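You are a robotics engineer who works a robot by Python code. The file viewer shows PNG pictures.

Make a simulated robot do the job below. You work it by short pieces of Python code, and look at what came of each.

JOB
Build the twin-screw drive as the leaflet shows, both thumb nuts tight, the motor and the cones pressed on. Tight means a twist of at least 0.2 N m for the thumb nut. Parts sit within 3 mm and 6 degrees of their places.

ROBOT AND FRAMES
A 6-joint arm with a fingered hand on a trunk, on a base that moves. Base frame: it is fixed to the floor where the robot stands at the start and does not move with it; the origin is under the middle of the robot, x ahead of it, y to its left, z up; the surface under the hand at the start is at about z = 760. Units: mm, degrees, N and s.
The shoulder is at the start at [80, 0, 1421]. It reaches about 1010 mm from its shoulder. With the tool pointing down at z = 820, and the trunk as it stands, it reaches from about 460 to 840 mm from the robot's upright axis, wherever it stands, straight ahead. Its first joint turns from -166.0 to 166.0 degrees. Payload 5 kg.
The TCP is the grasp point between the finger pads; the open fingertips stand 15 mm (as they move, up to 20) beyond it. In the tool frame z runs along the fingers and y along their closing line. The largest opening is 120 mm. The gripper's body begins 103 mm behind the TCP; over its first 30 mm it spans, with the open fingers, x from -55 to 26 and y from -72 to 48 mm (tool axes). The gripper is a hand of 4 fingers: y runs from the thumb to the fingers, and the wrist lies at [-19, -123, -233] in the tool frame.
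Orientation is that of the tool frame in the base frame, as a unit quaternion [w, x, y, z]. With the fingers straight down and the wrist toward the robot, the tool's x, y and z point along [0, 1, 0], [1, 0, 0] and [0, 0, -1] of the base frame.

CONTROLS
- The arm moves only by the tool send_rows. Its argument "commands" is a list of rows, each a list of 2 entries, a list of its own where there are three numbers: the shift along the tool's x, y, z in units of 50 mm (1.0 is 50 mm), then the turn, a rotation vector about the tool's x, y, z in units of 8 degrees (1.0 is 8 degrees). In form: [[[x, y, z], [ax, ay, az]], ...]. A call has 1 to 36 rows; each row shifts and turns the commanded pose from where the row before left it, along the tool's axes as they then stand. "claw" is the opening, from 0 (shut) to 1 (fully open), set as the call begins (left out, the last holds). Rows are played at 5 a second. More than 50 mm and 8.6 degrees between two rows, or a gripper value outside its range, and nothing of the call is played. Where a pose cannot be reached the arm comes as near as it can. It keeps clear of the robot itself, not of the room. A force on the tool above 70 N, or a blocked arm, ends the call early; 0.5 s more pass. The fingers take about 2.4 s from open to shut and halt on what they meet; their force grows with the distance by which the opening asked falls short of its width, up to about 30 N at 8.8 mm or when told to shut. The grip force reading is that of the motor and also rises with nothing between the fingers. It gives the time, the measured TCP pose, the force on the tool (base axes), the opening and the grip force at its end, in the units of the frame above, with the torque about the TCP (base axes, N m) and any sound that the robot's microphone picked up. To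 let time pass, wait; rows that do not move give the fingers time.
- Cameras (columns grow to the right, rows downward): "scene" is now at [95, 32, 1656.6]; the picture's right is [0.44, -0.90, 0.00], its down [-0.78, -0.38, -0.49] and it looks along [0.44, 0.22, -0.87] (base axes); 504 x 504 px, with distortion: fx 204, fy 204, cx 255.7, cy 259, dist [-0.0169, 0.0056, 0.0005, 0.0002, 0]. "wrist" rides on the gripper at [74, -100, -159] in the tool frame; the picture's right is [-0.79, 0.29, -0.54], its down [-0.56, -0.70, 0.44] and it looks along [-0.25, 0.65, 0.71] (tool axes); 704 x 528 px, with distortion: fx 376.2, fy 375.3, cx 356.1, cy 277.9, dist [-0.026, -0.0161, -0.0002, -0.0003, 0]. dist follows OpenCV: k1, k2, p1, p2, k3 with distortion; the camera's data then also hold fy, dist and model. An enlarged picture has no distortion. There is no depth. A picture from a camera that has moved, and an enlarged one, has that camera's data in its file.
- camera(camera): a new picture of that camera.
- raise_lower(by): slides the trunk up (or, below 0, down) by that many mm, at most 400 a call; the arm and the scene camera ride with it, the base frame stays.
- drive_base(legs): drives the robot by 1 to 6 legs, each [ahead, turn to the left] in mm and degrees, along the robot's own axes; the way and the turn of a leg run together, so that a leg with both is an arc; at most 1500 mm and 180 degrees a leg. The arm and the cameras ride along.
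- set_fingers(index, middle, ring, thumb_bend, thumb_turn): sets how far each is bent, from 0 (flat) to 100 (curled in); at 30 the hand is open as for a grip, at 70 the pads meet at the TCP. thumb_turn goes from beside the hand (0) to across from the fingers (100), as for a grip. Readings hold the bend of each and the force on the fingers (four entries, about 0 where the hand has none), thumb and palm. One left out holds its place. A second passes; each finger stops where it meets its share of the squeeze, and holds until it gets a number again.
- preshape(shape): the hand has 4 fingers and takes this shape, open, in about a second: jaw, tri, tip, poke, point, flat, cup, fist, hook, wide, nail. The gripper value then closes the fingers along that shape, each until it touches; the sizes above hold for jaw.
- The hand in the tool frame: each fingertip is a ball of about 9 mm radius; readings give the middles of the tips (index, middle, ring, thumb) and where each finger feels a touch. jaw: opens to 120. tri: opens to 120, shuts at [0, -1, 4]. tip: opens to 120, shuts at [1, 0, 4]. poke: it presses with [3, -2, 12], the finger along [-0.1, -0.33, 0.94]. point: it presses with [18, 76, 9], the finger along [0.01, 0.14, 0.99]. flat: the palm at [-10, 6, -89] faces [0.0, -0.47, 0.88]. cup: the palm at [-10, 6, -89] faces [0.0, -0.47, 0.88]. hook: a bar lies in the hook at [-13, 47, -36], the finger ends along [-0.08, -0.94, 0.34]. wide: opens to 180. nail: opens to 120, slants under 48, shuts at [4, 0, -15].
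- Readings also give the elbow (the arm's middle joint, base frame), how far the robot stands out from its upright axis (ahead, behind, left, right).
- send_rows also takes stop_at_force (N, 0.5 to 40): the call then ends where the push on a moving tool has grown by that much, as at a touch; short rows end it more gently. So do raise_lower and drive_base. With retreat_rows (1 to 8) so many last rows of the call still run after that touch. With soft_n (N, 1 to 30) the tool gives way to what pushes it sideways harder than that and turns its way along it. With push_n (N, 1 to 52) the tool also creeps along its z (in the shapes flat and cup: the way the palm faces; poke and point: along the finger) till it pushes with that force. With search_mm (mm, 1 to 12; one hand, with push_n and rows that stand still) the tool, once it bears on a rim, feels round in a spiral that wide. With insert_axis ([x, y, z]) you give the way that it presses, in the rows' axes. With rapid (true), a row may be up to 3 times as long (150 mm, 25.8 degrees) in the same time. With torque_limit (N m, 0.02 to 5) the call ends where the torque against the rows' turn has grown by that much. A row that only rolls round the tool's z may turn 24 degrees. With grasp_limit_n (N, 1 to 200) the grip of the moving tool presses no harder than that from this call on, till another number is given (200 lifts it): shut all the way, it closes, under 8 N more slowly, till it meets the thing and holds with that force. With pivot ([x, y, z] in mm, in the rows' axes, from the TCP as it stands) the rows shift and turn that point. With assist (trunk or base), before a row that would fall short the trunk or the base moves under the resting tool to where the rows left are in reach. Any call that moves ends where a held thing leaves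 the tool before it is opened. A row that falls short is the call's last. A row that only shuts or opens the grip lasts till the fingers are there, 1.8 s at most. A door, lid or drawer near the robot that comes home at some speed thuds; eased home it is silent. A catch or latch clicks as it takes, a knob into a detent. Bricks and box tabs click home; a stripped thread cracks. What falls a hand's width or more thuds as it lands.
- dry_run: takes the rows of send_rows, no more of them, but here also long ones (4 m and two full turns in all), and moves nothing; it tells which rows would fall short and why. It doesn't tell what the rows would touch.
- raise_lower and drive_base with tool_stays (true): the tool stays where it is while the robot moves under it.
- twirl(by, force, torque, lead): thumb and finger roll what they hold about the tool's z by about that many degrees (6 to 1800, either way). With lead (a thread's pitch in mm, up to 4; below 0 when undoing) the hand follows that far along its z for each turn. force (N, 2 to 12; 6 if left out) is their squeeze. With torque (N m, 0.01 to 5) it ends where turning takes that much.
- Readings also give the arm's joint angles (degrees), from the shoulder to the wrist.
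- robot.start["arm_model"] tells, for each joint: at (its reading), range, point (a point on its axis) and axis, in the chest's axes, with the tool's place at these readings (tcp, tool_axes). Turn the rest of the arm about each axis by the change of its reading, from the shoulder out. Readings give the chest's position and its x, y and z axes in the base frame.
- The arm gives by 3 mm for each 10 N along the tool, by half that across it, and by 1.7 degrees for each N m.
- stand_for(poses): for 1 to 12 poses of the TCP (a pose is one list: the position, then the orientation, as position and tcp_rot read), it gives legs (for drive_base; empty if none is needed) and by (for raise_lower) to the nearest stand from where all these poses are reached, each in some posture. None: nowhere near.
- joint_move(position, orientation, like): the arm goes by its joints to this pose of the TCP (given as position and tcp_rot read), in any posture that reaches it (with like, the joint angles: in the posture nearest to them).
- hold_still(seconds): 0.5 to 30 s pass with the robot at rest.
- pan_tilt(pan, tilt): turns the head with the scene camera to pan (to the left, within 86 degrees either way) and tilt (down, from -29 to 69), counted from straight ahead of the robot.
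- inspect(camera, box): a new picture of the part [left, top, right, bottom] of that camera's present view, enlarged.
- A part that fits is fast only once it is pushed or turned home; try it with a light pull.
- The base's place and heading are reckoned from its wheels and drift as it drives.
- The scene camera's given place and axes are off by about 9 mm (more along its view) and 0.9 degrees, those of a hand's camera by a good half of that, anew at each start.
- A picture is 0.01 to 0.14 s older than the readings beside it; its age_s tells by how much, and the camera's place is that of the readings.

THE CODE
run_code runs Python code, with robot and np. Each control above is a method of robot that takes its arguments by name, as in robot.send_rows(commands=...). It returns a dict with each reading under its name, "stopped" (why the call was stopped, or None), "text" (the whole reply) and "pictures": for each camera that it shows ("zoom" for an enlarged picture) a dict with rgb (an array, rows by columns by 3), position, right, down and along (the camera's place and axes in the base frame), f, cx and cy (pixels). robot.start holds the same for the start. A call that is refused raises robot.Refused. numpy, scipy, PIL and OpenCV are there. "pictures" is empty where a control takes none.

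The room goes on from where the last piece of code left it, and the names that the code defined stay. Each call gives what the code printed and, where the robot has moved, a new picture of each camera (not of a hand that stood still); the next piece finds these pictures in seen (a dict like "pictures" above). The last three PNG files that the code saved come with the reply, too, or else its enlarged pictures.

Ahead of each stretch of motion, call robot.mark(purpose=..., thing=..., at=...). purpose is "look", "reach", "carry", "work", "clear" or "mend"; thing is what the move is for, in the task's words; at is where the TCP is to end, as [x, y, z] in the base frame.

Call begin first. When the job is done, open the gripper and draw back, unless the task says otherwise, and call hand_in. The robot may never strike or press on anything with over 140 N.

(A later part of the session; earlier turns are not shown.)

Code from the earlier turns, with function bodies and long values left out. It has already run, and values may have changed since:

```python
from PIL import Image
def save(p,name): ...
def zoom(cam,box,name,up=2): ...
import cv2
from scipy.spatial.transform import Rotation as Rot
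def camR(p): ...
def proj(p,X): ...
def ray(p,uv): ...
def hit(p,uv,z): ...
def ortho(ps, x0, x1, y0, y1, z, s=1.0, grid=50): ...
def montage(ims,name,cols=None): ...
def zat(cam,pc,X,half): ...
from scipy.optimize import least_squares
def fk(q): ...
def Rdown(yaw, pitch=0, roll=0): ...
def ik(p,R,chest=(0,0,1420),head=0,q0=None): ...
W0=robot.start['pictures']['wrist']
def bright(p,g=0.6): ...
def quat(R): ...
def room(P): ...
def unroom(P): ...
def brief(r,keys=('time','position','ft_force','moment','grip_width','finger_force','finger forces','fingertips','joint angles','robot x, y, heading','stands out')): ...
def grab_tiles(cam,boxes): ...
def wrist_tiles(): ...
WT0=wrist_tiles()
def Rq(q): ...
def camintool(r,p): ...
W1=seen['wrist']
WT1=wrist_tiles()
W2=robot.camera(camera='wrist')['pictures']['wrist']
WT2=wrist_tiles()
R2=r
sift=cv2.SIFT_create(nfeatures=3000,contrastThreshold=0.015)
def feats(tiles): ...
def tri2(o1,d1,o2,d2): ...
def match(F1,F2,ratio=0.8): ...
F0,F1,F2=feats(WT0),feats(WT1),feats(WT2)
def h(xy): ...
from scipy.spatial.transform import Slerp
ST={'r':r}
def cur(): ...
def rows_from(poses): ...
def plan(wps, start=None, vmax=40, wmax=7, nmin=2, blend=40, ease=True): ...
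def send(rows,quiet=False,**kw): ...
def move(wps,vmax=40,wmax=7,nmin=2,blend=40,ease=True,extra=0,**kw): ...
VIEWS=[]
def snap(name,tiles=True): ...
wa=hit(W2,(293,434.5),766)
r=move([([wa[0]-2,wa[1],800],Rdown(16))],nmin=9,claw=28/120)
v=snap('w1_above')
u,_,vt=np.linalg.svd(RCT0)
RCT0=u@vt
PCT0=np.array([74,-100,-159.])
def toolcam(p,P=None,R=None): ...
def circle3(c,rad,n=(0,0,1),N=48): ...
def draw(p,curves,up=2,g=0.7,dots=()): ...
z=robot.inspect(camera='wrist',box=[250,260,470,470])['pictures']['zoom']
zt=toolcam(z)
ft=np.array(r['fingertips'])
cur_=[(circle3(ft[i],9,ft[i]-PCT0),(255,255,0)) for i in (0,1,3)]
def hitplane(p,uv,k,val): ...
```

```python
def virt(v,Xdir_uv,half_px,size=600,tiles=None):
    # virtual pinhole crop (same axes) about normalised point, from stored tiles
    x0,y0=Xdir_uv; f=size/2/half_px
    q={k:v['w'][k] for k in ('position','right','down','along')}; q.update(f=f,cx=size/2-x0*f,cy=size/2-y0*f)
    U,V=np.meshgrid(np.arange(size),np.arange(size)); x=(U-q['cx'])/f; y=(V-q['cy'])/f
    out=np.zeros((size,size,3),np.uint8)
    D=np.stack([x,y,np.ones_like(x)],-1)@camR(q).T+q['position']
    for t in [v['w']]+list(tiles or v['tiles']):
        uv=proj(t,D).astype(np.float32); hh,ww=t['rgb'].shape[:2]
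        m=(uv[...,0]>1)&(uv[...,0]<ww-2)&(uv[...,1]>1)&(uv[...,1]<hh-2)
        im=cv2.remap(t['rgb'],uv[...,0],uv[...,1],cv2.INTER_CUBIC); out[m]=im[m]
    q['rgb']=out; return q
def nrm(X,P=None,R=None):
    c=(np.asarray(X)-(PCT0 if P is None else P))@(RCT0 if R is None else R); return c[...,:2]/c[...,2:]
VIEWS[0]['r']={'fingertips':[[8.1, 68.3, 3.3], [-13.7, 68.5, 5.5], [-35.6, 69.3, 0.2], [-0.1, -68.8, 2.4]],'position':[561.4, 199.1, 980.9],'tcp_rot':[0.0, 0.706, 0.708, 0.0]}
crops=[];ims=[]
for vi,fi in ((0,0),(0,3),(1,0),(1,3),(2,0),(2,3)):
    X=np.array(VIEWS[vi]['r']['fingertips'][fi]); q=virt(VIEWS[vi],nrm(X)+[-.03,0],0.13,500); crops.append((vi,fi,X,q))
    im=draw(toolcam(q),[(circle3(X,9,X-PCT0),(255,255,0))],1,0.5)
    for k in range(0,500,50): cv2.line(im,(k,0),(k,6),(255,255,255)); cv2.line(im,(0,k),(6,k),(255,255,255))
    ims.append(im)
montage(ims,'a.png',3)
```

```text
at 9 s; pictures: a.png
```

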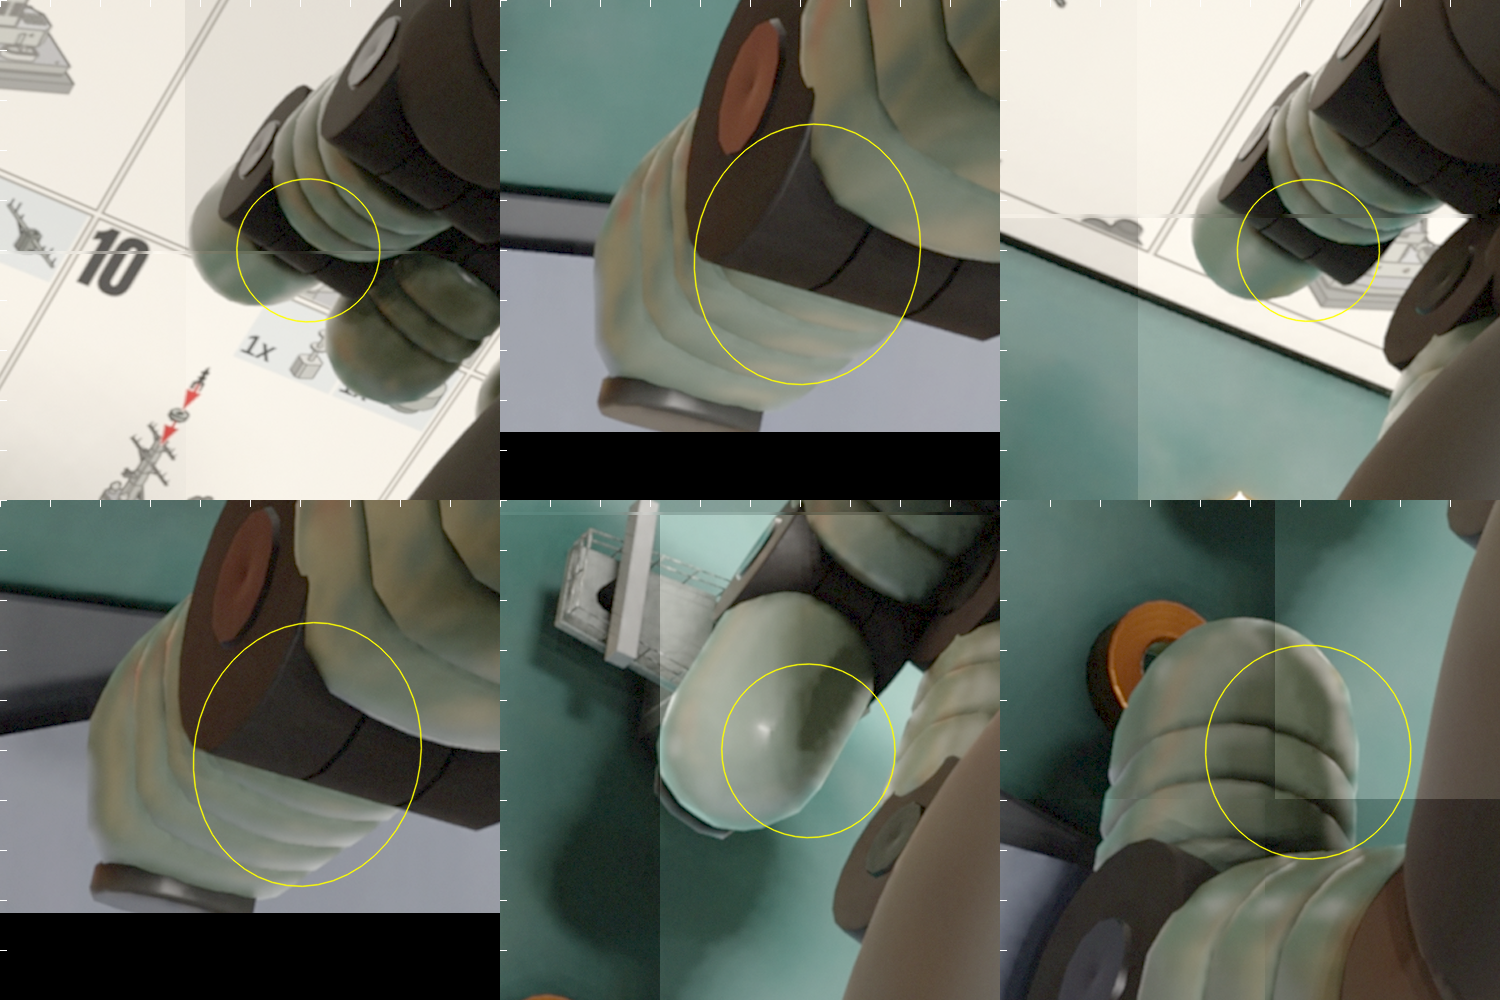

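```python
SIL=[] # (ball centre in tool, kind, normalised points)
def addsil(q,X,kind,pts):
    pts=np.array(pts,float); SIL.append((np.array(X,float),kind,(pts-[q['cx'],q['cy']])/q['f']))
addsil(crops[0][3],crops[0][2],0,[(190,235),(195,270),(215,292),(245,304),(270,305),(290,295),(196,205)])
addsil(crops[0][3],VIEWS[0]['r']['fingertips'][1],0,[(326,330),(335,365),(360,393),(390,403),(420,397),(445,380)])
addsil(crops[1][3],crops[1][2],1,[(94,270),(96,310),(101,350),(262,408),(300,392)])
addsil(crops[2][3],crops[2][2],0,[(192,235),(200,265),(222,290),(252,300),(280,297),(305,283),(200,200)])
addsil(crops[3][3],crops[3][2],1,[(88,260),(89,300),(95,335),(265,397),(300,378)])
addsil(crops[4][3],crops[4][2],0,[(160,240),(163,265),(180,297),(210,320),(240,330),(270,326),(300,308),(167,210)])
addsil(crops[5][3],crops[5][2],1,[(140,180),(165,150),(200,125),(240,117),(280,123),(320,147),(345,185),(357,235)])
def ex(v): return Rot.from_rotvec(np.radians(v)).as_matrix()
def silres(dp,dr,rad):
    P=PCT0+dp; R=RCT0@ex(dr); out=[]
    for X,k,xy in SIL:
        d=h(xy)@R.T; d/=np.linalg.norm(d,axis=1,keepdims=True); out.append(np.linalg.norm(np.cross(d,X-P),axis=1)-rad[k])
    return np.concatenate(out)
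s_=least_squares(lambda v:np.r_[silres(v[:3],v[3:6],v[6:])/0.6,v[:3]/4,v[3:6]/0.4,(v[6:]-[9,10])/1],np.r_[np.zeros(6),9,10])
print(s_.x, np.sqrt(np.diag(np.linalg.inv(s_.jac.T@s_.jac)))); print(silres(s_.x[:3],s_.x[3:6],s_.x[6:]))
for v in VIEWS: v['F']=feats(v['tiles'])
def pairm(a,b,tol=5):
    g=match(a['F'],b['F'],0.8)
    if len(g)<5: return np.zeros((0,2),int)
    xa,xb=a['F'][0][g[:,0]],b['F'][0][g[:,1]]
    da,db=h(xa)@camR(a['w']).T,h(xb)@camR(b['w']).T
    P,e=tri2(a['w']['position'],da,b['w']['position'],db)
    ang=np.degrees(np.arccos((da*db).sum(1)/np.linalg.norm(da,axis=1)/np.linalg.norm(db,axis=1)))
    ok=(e<tol)&(P[:,2]>735)&(P[:,2]<1050)&(np.linalg.norm(xa-xb,axis=1)>0.02)&(ang>3)
    return g[ok]
for i,j in ((0,1),(0,2),(1,2)): print(i,j,len(pairm(VIEWS[i],VIEWS[j])))
```

```text
[-6.77  4.55 -0.51 -0.44 -0.27  0.16  8.98 10.38] [1.1  0.73 1.32 0.3  0.26 0.25 0.23 0.24]
[ 0.01  0.69  0.62  0.36  0.27 -0.32 -0.17 -1.13 -1.26 -0.76 -0.28 -0.06  0.28 -0.31 -0.2   0.37  0.07  0.5  -0.    0.03  0.03 -0.27 -0.53 -0.74 -0.11  0.07
  0.04  0.2  -0.65 -0.36  0.4   0.58  0.68  0.64  0.72  0.4  -0.14  0.04 -0.38 -0.29  0.13  0.26  0.37  0.37  0.06 -0.14]
0 1 951
0 2 430
1 2 710
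at 9 s; pictures: none, as the robot has not moved
```

```python
PAIRS={}
def build_tracks(idx,maxtr=4000):
    par={}
    def find(a):
        while par.setdefault(a,a)!=a:
            par[a]=par[par[a]]; a=par[a]
        return a
    for i in idx:
        if 'F' not in VIEWS[i]: VIEWS[i]['F']=feats(VIEWS[i]['tiles'])
    for a,i in enumerate(idx):
        for j in idx[a+1:]:
            if (i,j) not in PAIRS: PAIRS[(i,j)]=pairm(VIEWS[i],VIEWS[j])
            if len(PAIRS[(i,j)])<8: continue
            for m,n in PAIRS[(i,j)]: par[find((i,m))]=find((j,n))
    T={}
    for k in list(par): T.setdefault(find(k),[]).append(k)
    T=[t for t in T.values() if len({a for a,_ in t})==len(t) and len(t)>1]
    return [[(i,VIEWS[i]['F'][0][m]) for i,m in t] for t in T]
CAL={'P':PCT0+s_.x[:3],'R':RCT0@ex(s_.x[3:6]),'g':np.r_[s_.x,0,0,0]}
def toolpose_cam(w):
    R=camR(w)@RCT0.T; return w['position']-R@PCT0,R
def skew(v):
    M=np.zeros(v.shape[:-1]+(3,3)); M[...,0,1]=-v[...,2];M[...,0,2]=v[...,1];M[...,1,0]=v[...,2];M[...,1,2]=-v[...,0];M[...,2,0]=-v[...,1];M[...,2,1]=v[...,0]; return M
def BA(idx,extra=[],sc=0.7,st=0.9,sw=0.1,iters=10,sig=0.6/1237,verbose=True):
    T=build_tracks(idx)+extra; loc={i:k for k,i in enumerate(idx)}; n=len(idx)
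    g=CAL['g'].copy(); Rs=[];Ps=[]
    for i in idx:
        if 'pose' in VIEWS[i]: p,R=VIEWS[i]['pose']
        else:
            pt,Rt=toolpose_cam(VIEWS[i]['w']); p,R=pt+Rt@CAL['P'],Rt@CAL['R']
        Rs.append(R);Ps.append(p)
    Rs=np.array(Rs);Ps=np.array(Ps)
    oi=np.array([loc[i] for t in T for i,_ in t]); ot=np.array([k for k,t in enumerate(T) for _ in t]); oxy=np.array([x for t in T for _,x in t]); m=len(T)
    d=np.einsum('nij,nj->ni',Rs[oi],h(oxy)); d/=np.linalg.norm(d,axis=1,keepdims=True)
    A=np.eye(3)-d[:,:,None]*d[:,None,:]; AA=np.zeros((m,3,3)); bb=np.zeros((m,3)); np.add.at(AA,ot,A); np.add.at(bb,ot,np.einsum('nij,nj->ni',A,Ps[oi]))
    X=np.linalg.solve(AA+1e-9*np.eye(3),bb[...,None])[...,0]
    nom=[toolpose_cam(VIEWS[i]['w']) for i in idx]
    def prior(v,raw=False):
        gg=g+v[:11]; P=PCT0+gg[:3]; R=RCT0@ex(gg[3:6]); out=[];rw=[]
        for k,i in enumerate(idx):
            u=v[11+6*k:17+6*k]; Rc=Rs[k]@Rot.from_rotvec(u[3:]).as_matrix(); Rt=Rc@R.T; pt=Ps[k]+u[:3]-Rt@P
            e1=pt-nom[k][0]-Rt@gg[8:11]; e2=pt-np.array(VIEWS[i]['r']['position']); e3=np.degrees(Rot.from_matrix(Rt@nom[k][1].T).as_rotvec())
            out+= [e1/sc,e2/st,e3/sw]; rw.append(np.r_[e1,e2,e3])
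        if raw: return np.array(rw)
        return np.r_[np.concatenate(out),silres(gg[:3],gg[3:6],gg[6:8])/0.9,gg[:3]/5,gg[3:6]/0.5,gg[6:8]-[9,10],gg[8:11]/1.5]
    N=11+6*n
    for it in range(iters):
        c=np.einsum('nji,nj->ni',Rs[oi],X[ot]-Ps[oi]); e=(c[:,:2]/c[:,2:]-oxy)/sig
        k2=(max(1.5,12/(it+1)**1.2))**2; wgt=1/(1+(e**2).sum(1)/k2); wgt[c[:,2]<20]=0
        Jc=np.zeros((len(c),2,3)); Jc[:,0,0]=Jc[:,1,1]=1/c[:,2]; Jc[:,:,2]=-c[:,:2]/c[:,2:]**2; Jc/=sig
        JX=Jc@Rs[oi].transpose(0,2,1); JC=np.concatenate([-JX,Jc@skew(c)],2)
        w=wgt[:,None,None]*0.25
        V=np.zeros((m,3,3)); np.add.at(V,ot,w*JX.transpose(0,2,1)@JX); V+=1e-4*np.eye(3); Vi=np.linalg.inv(V)
        bx=np.zeros((m,3)); np.add.at(bx,ot,(w*JX.transpose(0,2,1)@e[...,None])[...,0])
        U=np.zeros((n,6,6)); np.add.at(U,oi,w*JC.transpose(0,2,1)@JC); bc=np.zeros((n,6)); np.add.at(bc,oi,(w*JC.transpose(0,2,1)@e[...,None])[...,0])
        Wm=np.zeros((m,n,6,3)); Wm[ot,oi]=w*JC.transpose(0,2,1)@JX; Wm=Wm.reshape(m,6*n,3)
        Y=Wm@Vi; Hs=-Y.transpose(1,0,2).reshape(6*n,-1)@Wm.transpose(1,0,2).reshape(6*n,-1).T; bs=bc.ravel()-np.einsum('mij,mj->i',Y,bx)
        for k in range(n): Hs[6*k:6*k+6,6*k:6*k+6]+=U[k]
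        r0=prior(np.zeros(N)); J=np.array([(prior(np.eye(N)[k]*1e-5)-r0)/1e-5 for k in range(N)]).T
        H=J.T@J; b=J.T@r0; H[11:,11:]+=Hs; b[11:]+=bs; dv=-np.linalg.solve(H,b)
        X=X-np.einsum('mij,mj->mi',Vi,bx+np.einsum('mij,i->mj',Wm,dv[11:]))
        g=g+dv[:11]
        for k in range(n): u=dv[11+6*k:17+6*k]; Ps[k]+=u[:3]; Rs[k]=Rs[k]@Rot.from_rotvec(u[3:]).as_matrix()
    for k,i in enumerate(idx): VIEWS[i]['pose']=(Ps[k].copy(),Rs[k].copy())
    CAL.update(P=PCT0+g[:3],R=RCT0@ex(g[3:6]),g=g,X=X,T=T,Vi=Vi)
    good=np.ones(m,bool); np.logical_and.at(good,ot,wgt>0.5); CAL['good']=good
    if verbose:
        print('tracks',m,'good',good.sum(),'median err px',np.median(np.linalg.norm(e,axis=1))*sig*1237); print('g',g); print('sd',np.sqrt(np.diag(np.linalg.inv(H)))[:11])
        rw=prior(np.zeros(N),True)
        for k,i in enumerate(idx): print(VIEWS[i]['name'],(wgt[oi==k]>.5).sum(),rw[k])
    return X
def setpose(p,pose):
    q=dict(p); q['position']=pose[0]; q['right'],q['down'],q['along']=pose[1].T; return q
def vcam(v,p=None): return setpose(p or v['w'],v['pose'])
X=BA([0,1,2])
m=CAL['good']&(X[:,2]<775); print(np.histogram(X[m,2],bins=np.arange(750,776,1))[0])
print(hit(vcam(VIEWS[1]),(293,434.5),766),hit(vcam(VIEWS[2],z),np.array([413,400])/1.5,766))
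```

```text
tracks 1288 good 1183 median err px 0.08687794079248094
g [-6.93  3.85  0.44 -0.19 -0.11  0.14  8.93 10.27  0.52  0.81 -1.74]
sd [0.94 0.68 1.26 0.22 0.18 0.18 0.31 0.29 0.59 0.6  0.6 ]
v1 911 [ 0.11  0.02  0.03 -0.31 -0.26  0.23 -0.06  0.05 -0.04]
v2 1172 [ 0.08  0.45 -0.34 -0.71  0.14 -0.29 -0.04 -0.04 -0.03]
w1_above 714 [ 0.08 -0.34  0.68  0.58 -0.09 -0.56  0.1  -0.    0.06]
[ 0  0  0  0  0  1  1  2  8  6  5  1  1  2  1  0  1  3  2  9  5 18 10 13 15]
[542.77 176.11 766.  ] [543.79 177.1  766.  ]
at 9 s; pictures: none, as the robot has not moved
```

```python
from scipy.ndimage import map_coordinates, gaussian_filter
def vcrop(v,X,half_mm,size=500,tiles=None):
    p,R=v['pose']; c=(np.asarray(X,float)-p)@R
    return setpose(virt(v,c[:2]/c[2],half_mm/c[2],size,tiles),v['pose'])
def edges_on(p,pts,nrm3,rng_mm,sig=1.0,pol=0,thr=2.0):
    # strongest colour step along the projected normal; returns pixel positions and strength
    key=('_g',sig)
    if p.get('_gid')!=(id(p['rgb']),sig):
        p['_g']=gaussian_filter(255*(p['rgb']/255.)**0.7,(sig,sig,0)); p['_gid']=(id(p['rgb']),sig)
    G=p['_g']; a=proj(p,pts); b=proj(p,pts+nrm3*rng_mm)-a
    t=np.linspace(-1,1,41); S=a[:,None,:]+t[None,:,None]*b[:,None,:]
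    prof=np.stack([map_coordinates(G[...,c],[S[...,1],S[...,0]],order=1,mode='nearest') for c in range(3)],-1)
    step=np.linalg.norm(b,axis=1)[:,None]/20
    D=np.gradient(prof,axis=1)/step[...,None]
    mag=np.linalg.norm(D,axis=-1) if pol==0 else np.maximum(0,pol*D.sum(-1)/1.732)
    k=np.argmax(mag[:,1:-1],1)+1; i=np.arange(len(k)); y0,y1,y2=mag[i,k-1],mag[i,k],mag[i,k+1]
    off=np.clip(0.5*(y0-y2)/np.minimum(y0-2*y1+y2,-1e-6),-1,1); ok=(y1>thr)&(y1>=y0)&(y1>=y2)
    return a+((k+off-20)/20)[:,None]*b,ok
def hits(p,uv,z):
    if 'dist' in p: return np.array([hit(p,u,z) for u in uv])
    d=h((np.asarray(uv,float)-[p['cx'],p['cy']])/p['f'])@camR(p).T; o=np.asarray(p['position']); return o+d*((z-o[2])/d[:,2])[:,None]
def fitcircle(ps,c,rad,fixz=True,fixr=False,rng=(1.5,0.8,0.5),arcs=None,pol=0,sig=1.0,thr=2.0):
    c=np.array(c,float); t=np.linspace(0,2*np.pi,90,endpoint=False); n3=np.c_[np.cos(t),np.sin(t),0*t]
    for rg in rng:
        E=[]
        for k,p in enumerate(ps):
            uv,ok=edges_on(p,c+rad*n3,n3,rg,sig,pol,thr)
            if arcs is not None and arcs[k] is not None: ok&=((np.degrees(t)-arcs[k][0])%360)<=((arcs[k][1]-arcs[k][0])%360 or 360)
            E.append(uv[ok])
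        def f(v):
            z=c[2] if fixz else v[2]; rr=rad if fixr else v[3]
            return np.concatenate([np.linalg.norm(hits(p,e,z)[:,:2]-v[:2],axis=1)-rr for p,e in zip(ps,E)])
        s=least_squares(f,np.r_[c,rad],loss='cauchy',f_scale=0.12); c=np.r_[s.x[:2],c[2] if fixz else s.x[2]]; rad=rad if fixr else s.x[3]
    return c,rad,(np.median(abs(s.fun)).round(2),int((abs(s.fun)<0.2).sum()))
Y_=(255,255,0); C_=(0,255,255); M_=(255,0,255)
qs=[vcrop(v,[543.2,176.6,765],16) for v in VIEWS]
for q in qs[:2]:
    print(fitcircle([q],[543.2,176.6,765],8),fitcircle([q],[543.2,176.6,765],3.5,rng=(1,.6)))
c,rad,_=fitcircle(qs[:2],[543.2,176.6,765],8); print(c,rad)
montage([draw(q,[(circle3(c,rad),Y_),(circle3(c,3.5),C_),(circle3(c-[0,0,6],rad),M_)],1,0.5) for q in qs],'a.png')
```

```text
(array([543.59, 174.95, 765.  ]), np.float64(7.673696963112163), (np.float64(0.03), 88)) (array([542.9 , 175.84, 765.  ]), np.float64(3.0185356660397886), (np.float64(0.11), 51))
(array([543.79, 174.79, 765.  ]), np.float64(7.836854383765416), (np.float64(0.05), 70)) (array([543.82, 175.21, 765.  ]), np.float64(3.464165565404767), (np.float64(0.08), 61))
[543.63 174.93 765.  ] 7.688762655779547
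at 9 s; pictures: a.png
```

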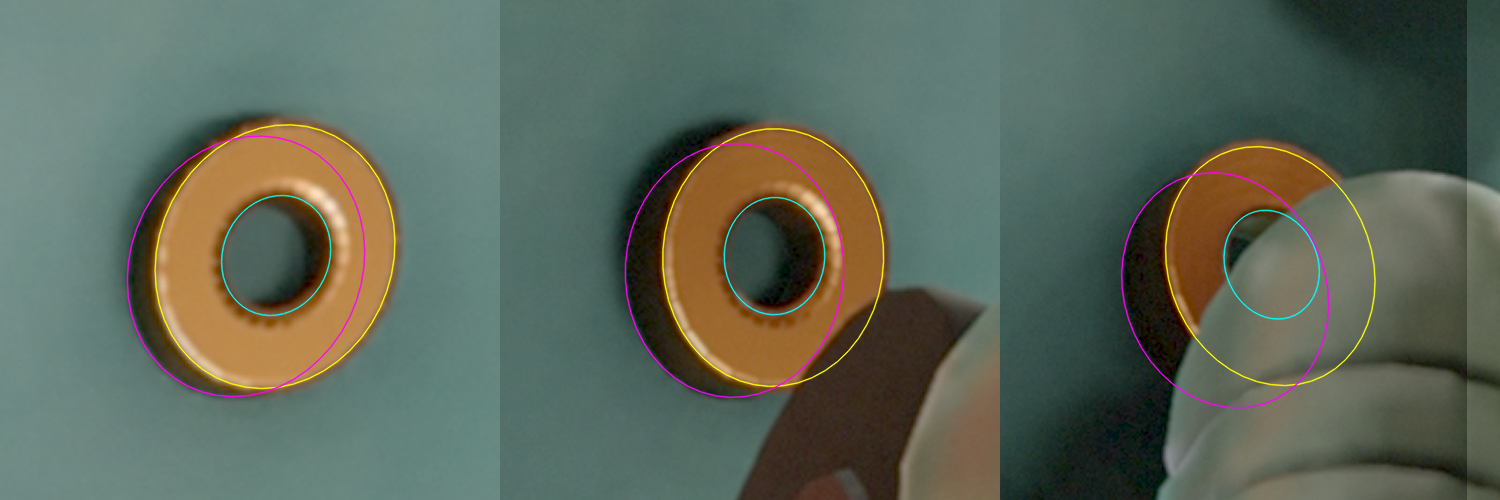

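```python
def vortho(v,x0,x1,y0,y1,z,s=4,grid=10):
    return ortho([vcam(v)]+[vcam(v,t) for t in v['tiles']],x0,x1,y0,y1,z,s,grid)
ims=[(255*(vortho(v,470,620,100,280,759.5,4,20)/255.)**.6).astype(np.uint8) for v in VIEWS]
montage(ims,'a.png',2)
zt=toolcam(z,CAL['P'],CAL['R'])
for xx in (12,14,16): print('thumb IP',hitplane(zt,np.array([365,637])/1.5,0,xx),'MCP',hitplane(zt,np.array([575,645])/1.5,0,xx+2))
X=CAL['X']; m=CAL['good']&(X[:,0]<540)&(X[:,1]<250); print(X[m])
```

```text
thumb IP [ 12.   -50.31 -26.04] MCP [ 14.   -58.39 -69.06]
thumb IP [ 14.   -51.98 -30.85] MCP [ 16.   -59.81 -72.43]
thumb IP [ 16.   -53.64 -35.66] MCP [ 18.   -61.24 -75.81]
[[477.36 210.8  794.4 ]
 [536.56  50.98 793.74]
 [534.66  51.06 795.  ]
 [536.62  50.81 793.57]]
at 9 s; pictures: a.png
```

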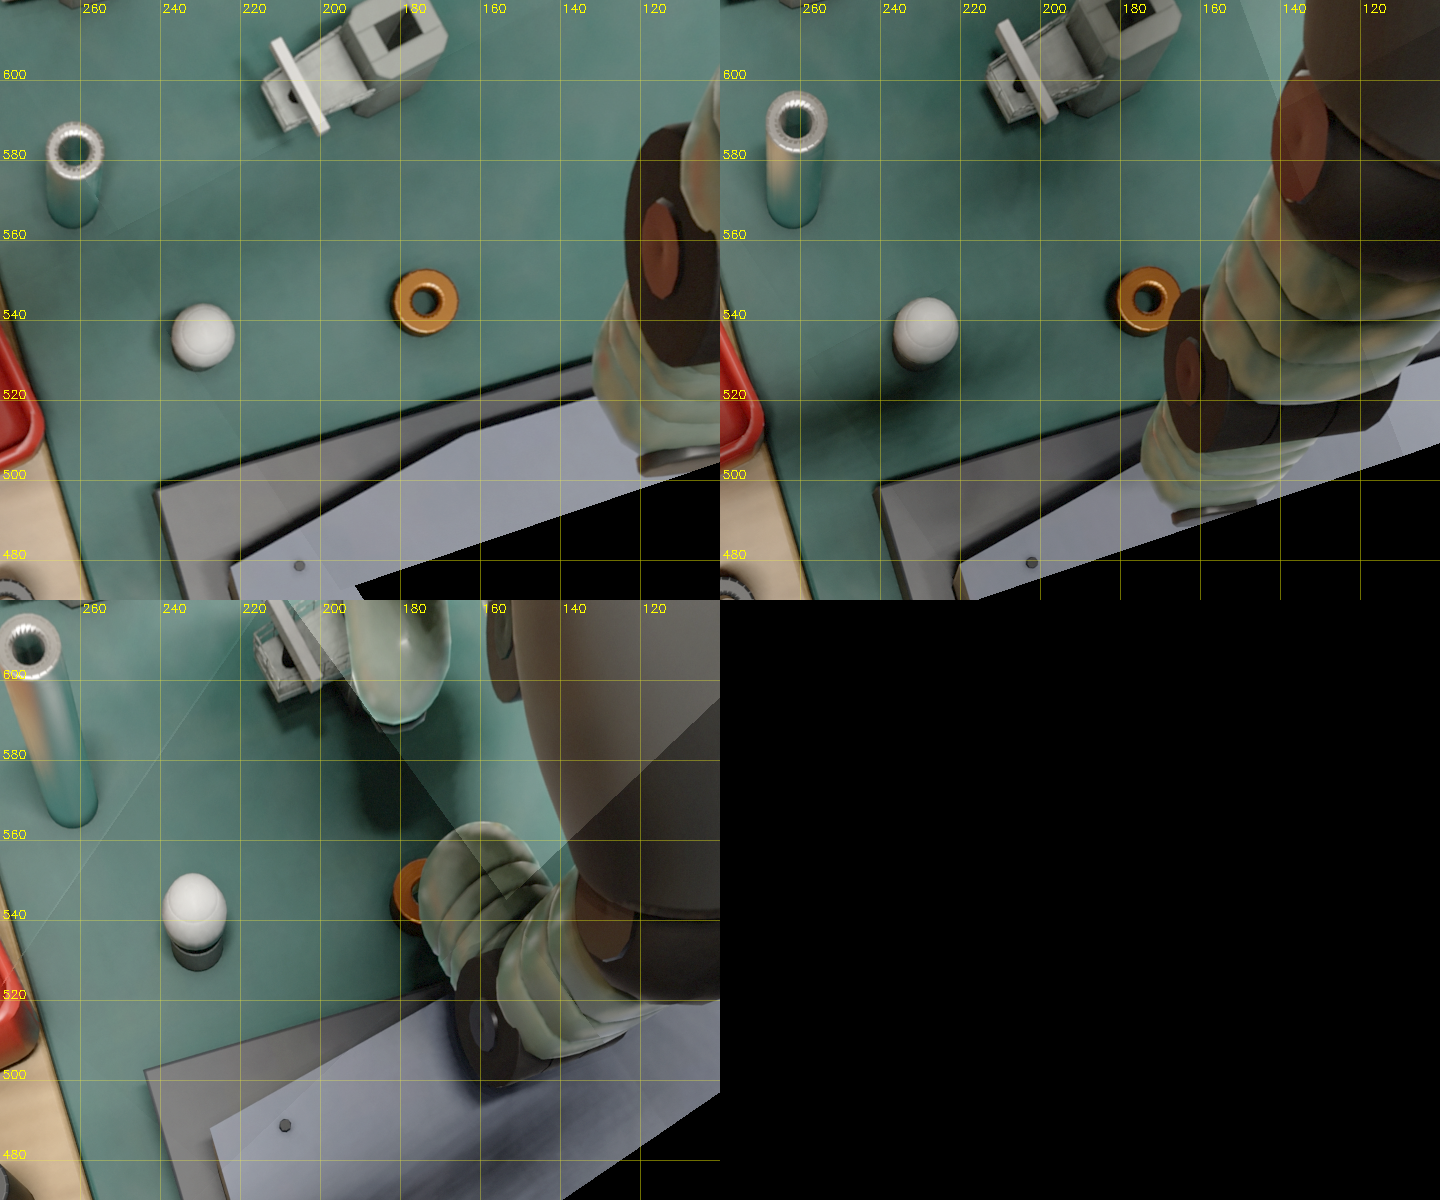

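```python
z1=robot.inspect(camera='wrist',box=[330,170,510,380])['pictures']['zoom']
z2=robot.inspect(camera='scene',box=[220,250,280,300])['pictures']['zoom']
zt1=toolcam(z1,CAL['P'],CAL['R'])
cv_=[]
for y in range(0,100,10): cv_.append((np.array([[12.6,y,zz] for zz in range(-100,1,10)]),C_ if y%50==0 else Y_))
for zz in range(-100,1,10): cv_.append((np.array([[12.6,y,zz] for y in range(0,100,10)]),C_ if zz%50==0 else Y_))
a_=draw(zt1,cv_,1.5,0.4); b_=draw(zt1,[],1.5,0.4)
Image.fromarray(cv2.addWeighted(a_,.35,b_,.65,0)).save('a.png')
Image.fromarray(draw(z2,[],2,0.6)).save('b.png')
q=virt(VIEWS[0],(0.12,-0.06),0.22,800); qt=toolcam(q,CAL['P'],CAL['R']); Image.fromarray(draw(qt,[],1,0.4)).save('c.png')
```

```text
at 9 s; pictures: a.png, b.png, c.png
```

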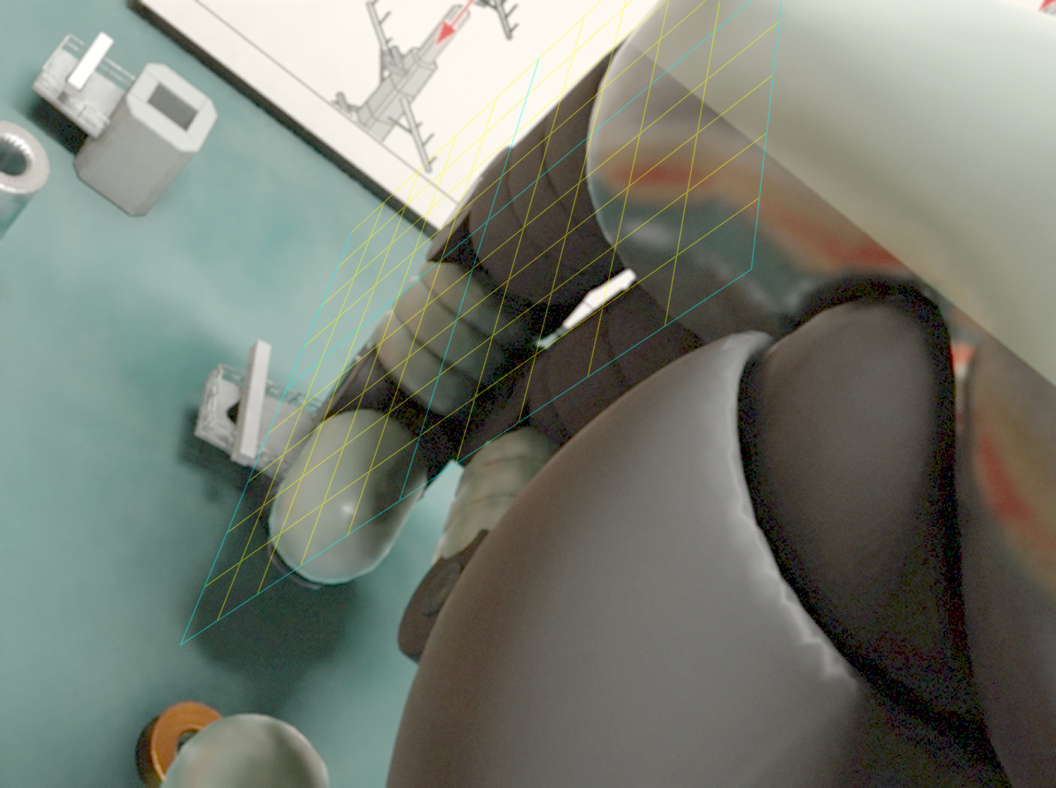

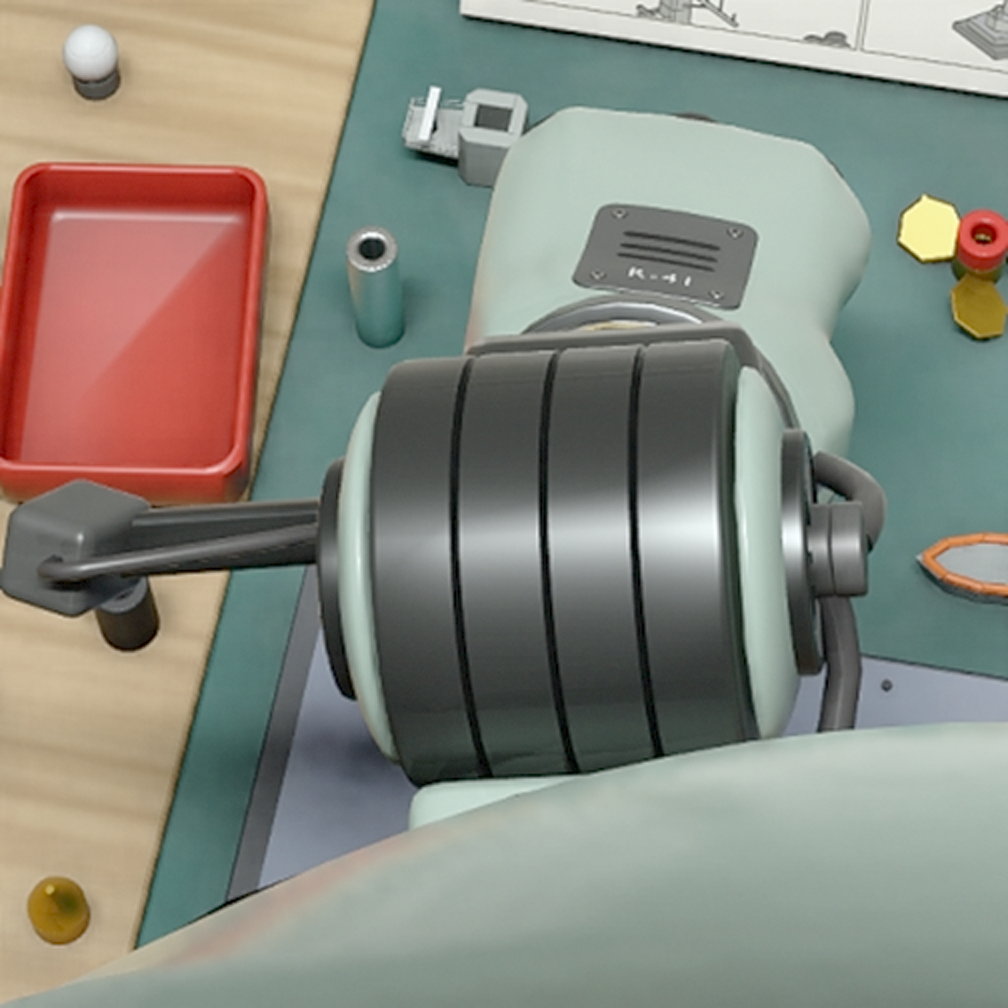

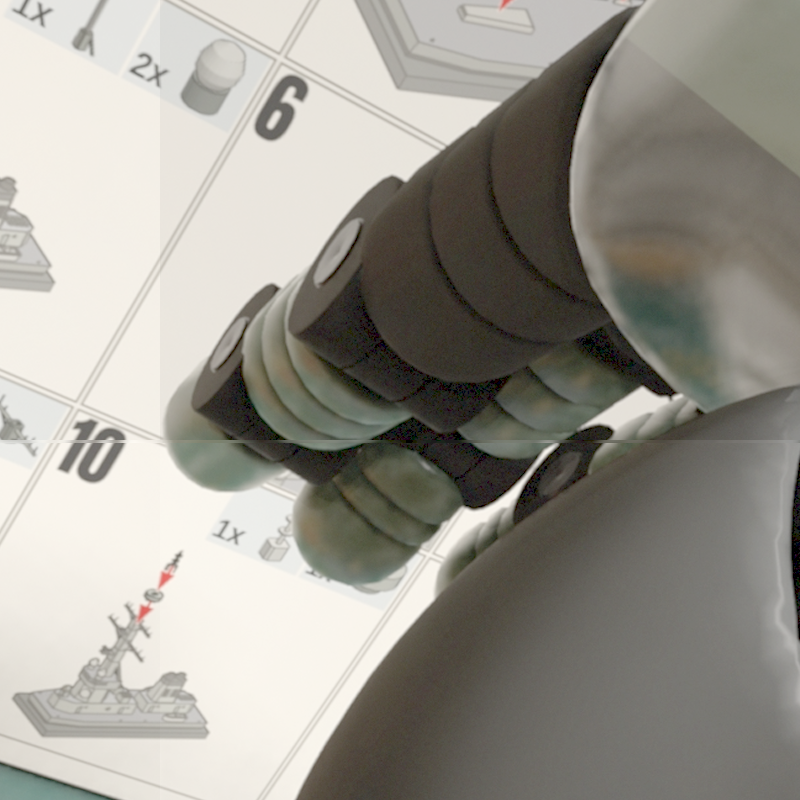

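```python
for xx in (17,19): print('jaw DIP',hitplane(qt,(228,345),0,xx),'PIP',hitplane(qt,(338,253),0,xx+1))
print('nail DIP',hitplane(zt1,np.array([388,397])/1.5,0,5),'PIP',hitplane(zt1,np.array([490,250])/1.5,0,6.5))
print('mid DIP cap',hitplane(zt1,np.array([437,585])/1.5,0,-2.5),'mid PIP',hitplane(zt1,np.array([530,400])/1.5,0,-13))
q=virt(VIEWS[0],(-0.05,0.42),0.25,800); qt2=toolcam(q,CAL['P'],CAL['R']); Image.fromarray(draw(qt2,[],1,0.4)).save('a.png')
CH=(130,1.3,1301)
for yaw in (60,75,90,95,100,106,-60,-70): print(yaw,*ik([545,175,753],Rdown(yaw),CH)[:2])
```

```text
jaw DIP [17.   65.77 -9.5 ] PIP [ 18.    60.35 -35.48]
jaw DIP [ 19.    59.3  -15.45] PIP [ 20.    53.97 -40.5 ]
nail DIP [  5.    40.39 -21.57] PIP [  6.5   56.29 -41.57]
mid DIP cap [ -2.5    4.05 -36.68] mid PIP [-13.    48.62 -30.18]
60 [-11.21 -10.09   0.   122.29  26.98 -86.26 -44.27] 4.1785128035801835e-13
75 [ -8.82  -5.86   0.   118.29  33.52 -94.61 -58.03] 4.154712769538065e-13
90 [  -8.15   -1.38    0.    113.63   37.67 -102.93  -70.04] 2.4762542085405817e-12
95 [  -8.25    0.11    0.    111.99   38.59 -105.61  -73.82] 3.5283280591058966e-13
100 [  -8.48    1.58    0.    110.32   39.3  -108.23  -77.54] 1.7466825355047019e-12
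106 [  -8.93    3.31    0.    108.3    39.86 -111.3   -81.96] 1.7941171678761954e-13
-60 [ -46.36   -0.55    0.    112.12  -40.15 -115.     89.26] 7.504091706499372
-70 [ -45.43   -0.56    0.    110.81  -38.94 -115.     97.74] 25.735881794468032
at 9 s; pictures: a.png
```

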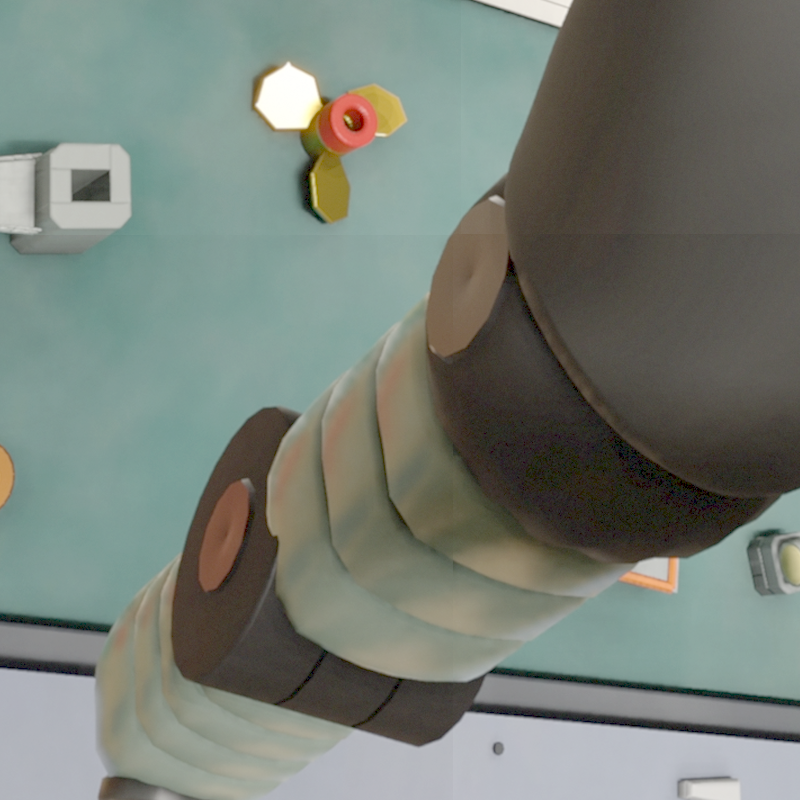

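```python
def oray(v,xy,z=759.5):
    o=v['pose'][0]; d=np.array([xy[0],xy[1],z])-o; return o,d/np.linalg.norm(d)
def trirays(rs):
    A=sum(np.eye(3)-np.outer(d,d) for o,d in rs); b=sum((np.eye(3)-np.outer(d,d))@o for o,d in rs); X=np.linalg.solve(A,b)
    return X,[round(float(np.linalg.norm(np.cross(d,X-o))),2) for o,d in rs]
def op(u,v_): return (620-(v_%600)/4,280-(u%720)/4)
for nm,pts in (('bar near end',[(325,131),(1050,122),(318,690)]),('bar far',[(277,42),(1002,24),None]),('plat corner',[(262,87),(987,83),(254,650)]),('dome',[(203,335),(926,329),(195,912)]),('deck',[(230,567),(960,564),(210,1129)]),('plate',[(158,491),(878,488),(145,1071)]),('deckdot',[(299,565),(1032,563),(285,1125)]),('sleeve',[(75,150),(797,121),(29,648)])):
    print(nm,*trirays([oray(VIEWS[k],op(*p)) for k,p in enumerate(pts) if p]))
X=CAL['X']; m=CAL['good']&(X[:,0]<625)&(X[:,0]>560)&(X[:,1]<225)&(X[:,1]>150); print(X[m].round(0))
```

```text
bar near end [580.91 202.28 778.32] [0.33, 0.43, 0.16]
bar far [601.01 214.19 781.97] [0.21, 0.21]
plat corner [591.64 216.71 776.26] [0.68, 0.97, 0.31]
dome [533.71 230.52 773.48] [0.12, 0.09, 0.07]
deck [477.03 226.18 793.34] [0.16, 0.18, 0.05]
plate [495.91 241.82 775.6 ] [0.26, 0.27, 0.04]
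deckdot [477.32 210.76 794.81] [0.15, 0.14, 0.04]
sleeve [569.69 261.69 801.  ] [0.06, 0.09, 0.03]
[[585. 211. 776.]
 [592. 214. 776.]
 [600. 214. 783.]
 [600. 214. 783.]
 [600. 209. 781.]
 [583. 211. 774.]
 [589. 208. 775.]
 [590. 209. 776.]]
at 9 s; pictures: none, as the robot has not moved
```

```python
def tool_of(v):
    P,R=v['pose']; Rt=R@CAL['R'].T; return P-Rt@CAL['P'],Rt
def tipmid(r=None):
    ft=np.array((r or ST['r'])['fingertips']); return (ft[0]+ft[3])/2
def movefrom(start,wps,vmax=40,wmax=7,nmin=2,blend=40,ease=True,extra=0,**kw):
    rows=rows_from(plan(wps,start,vmax,wmax,nmin,blend,ease))+[[[0,0,0],[0,0,0]]]*extra
    assert len(rows)<=36,len(rows)
    return send(rows,**kw)
p_,R_=tool_of(VIEWS[-1]); print(p_,R_)
WA1=np.array([543.7,175.1]); Rg=Rdown(89); off=np.array([3.7,-0.9+1.0,0])
tgt=np.r_[WA1,765]-Rg@off; print(tgt)
r=movefrom((p_,R_),[(tgt+[0,0,33],Rdown(82)),(tgt,Rg)],claw=23/120,wmax=8,blend=15)
v=snap('w1_low'); BA([0,1,2,3]); print(tool_of(v))
zoom('wrist',[250,260,470,470],'a.png',1.5)
```

```text
[535.68 181.51 799.64] [[-0.27  0.96  0.  ]
 [ 0.96  0.27 -0.  ]
 [-0.    0.   -1.  ]]
[547.4  174.94 765.  ]
stopped: None | time=11.3 position=[547.9, 176.3, 766.1] ft_force=[0.7, 1.1, 0.0] moment=[-0.03, 0.01, 0.0] grip_width=22.5 finger_force=0.1 finger forces=[0.0, 0.0, 0.0, 0.0, 0.0, 0.0] fingertips=[[3.4, 20.6, -14.7], [-11.7, -4.1, -55.4], [-33.6, -8.7, -65.8], [2.6, -22.5, -16.4]] joint angles=[-8.1, -0.4, 0.0, 114.6, 37.9, -104.2, -68.1] robot x, y, heading=[132.3, 2.3, -0.0] stands out=[488.0, 296.0, 338.0, 338.0]
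tracks 1296 good 1185 median err px 0.08665151789735917
g [-6.77  3.66  0.48 -0.15 -0.05  0.12  8.87 10.28  0.26  1.12 -1.79]
sd [0.83 0.64 1.25 0.21 0.13 0.16 0.3  0.29 0.49 0.51 0.53]
v1 911 [-0.05  0.21 -0.03 -0.17 -0.32  0.22 -0.05  0.05 -0.04]
v2 1171 [ 0.04  0.57 -0.34 -0.43  0.   -0.24 -0.03 -0.04 -0.03]
w1_above 721 [ 0.09 -0.32  0.68  0.96 -0.23 -0.51  0.09  0.    0.06]
w1_low 4 [ 0.39  0.24  0.08 -1.14 -0.61 -0.1   0.01 -0.    0.01]
(array([546.76, 175.69, 766.  ]), array([[-1.  ,  0.01, -0.01],
       [ 0.01,  1.  ,  0.  ],
       [ 0.01,  0.  , -1.  ]]))
at 11 s; pictures: scene, wrist, a.png
```

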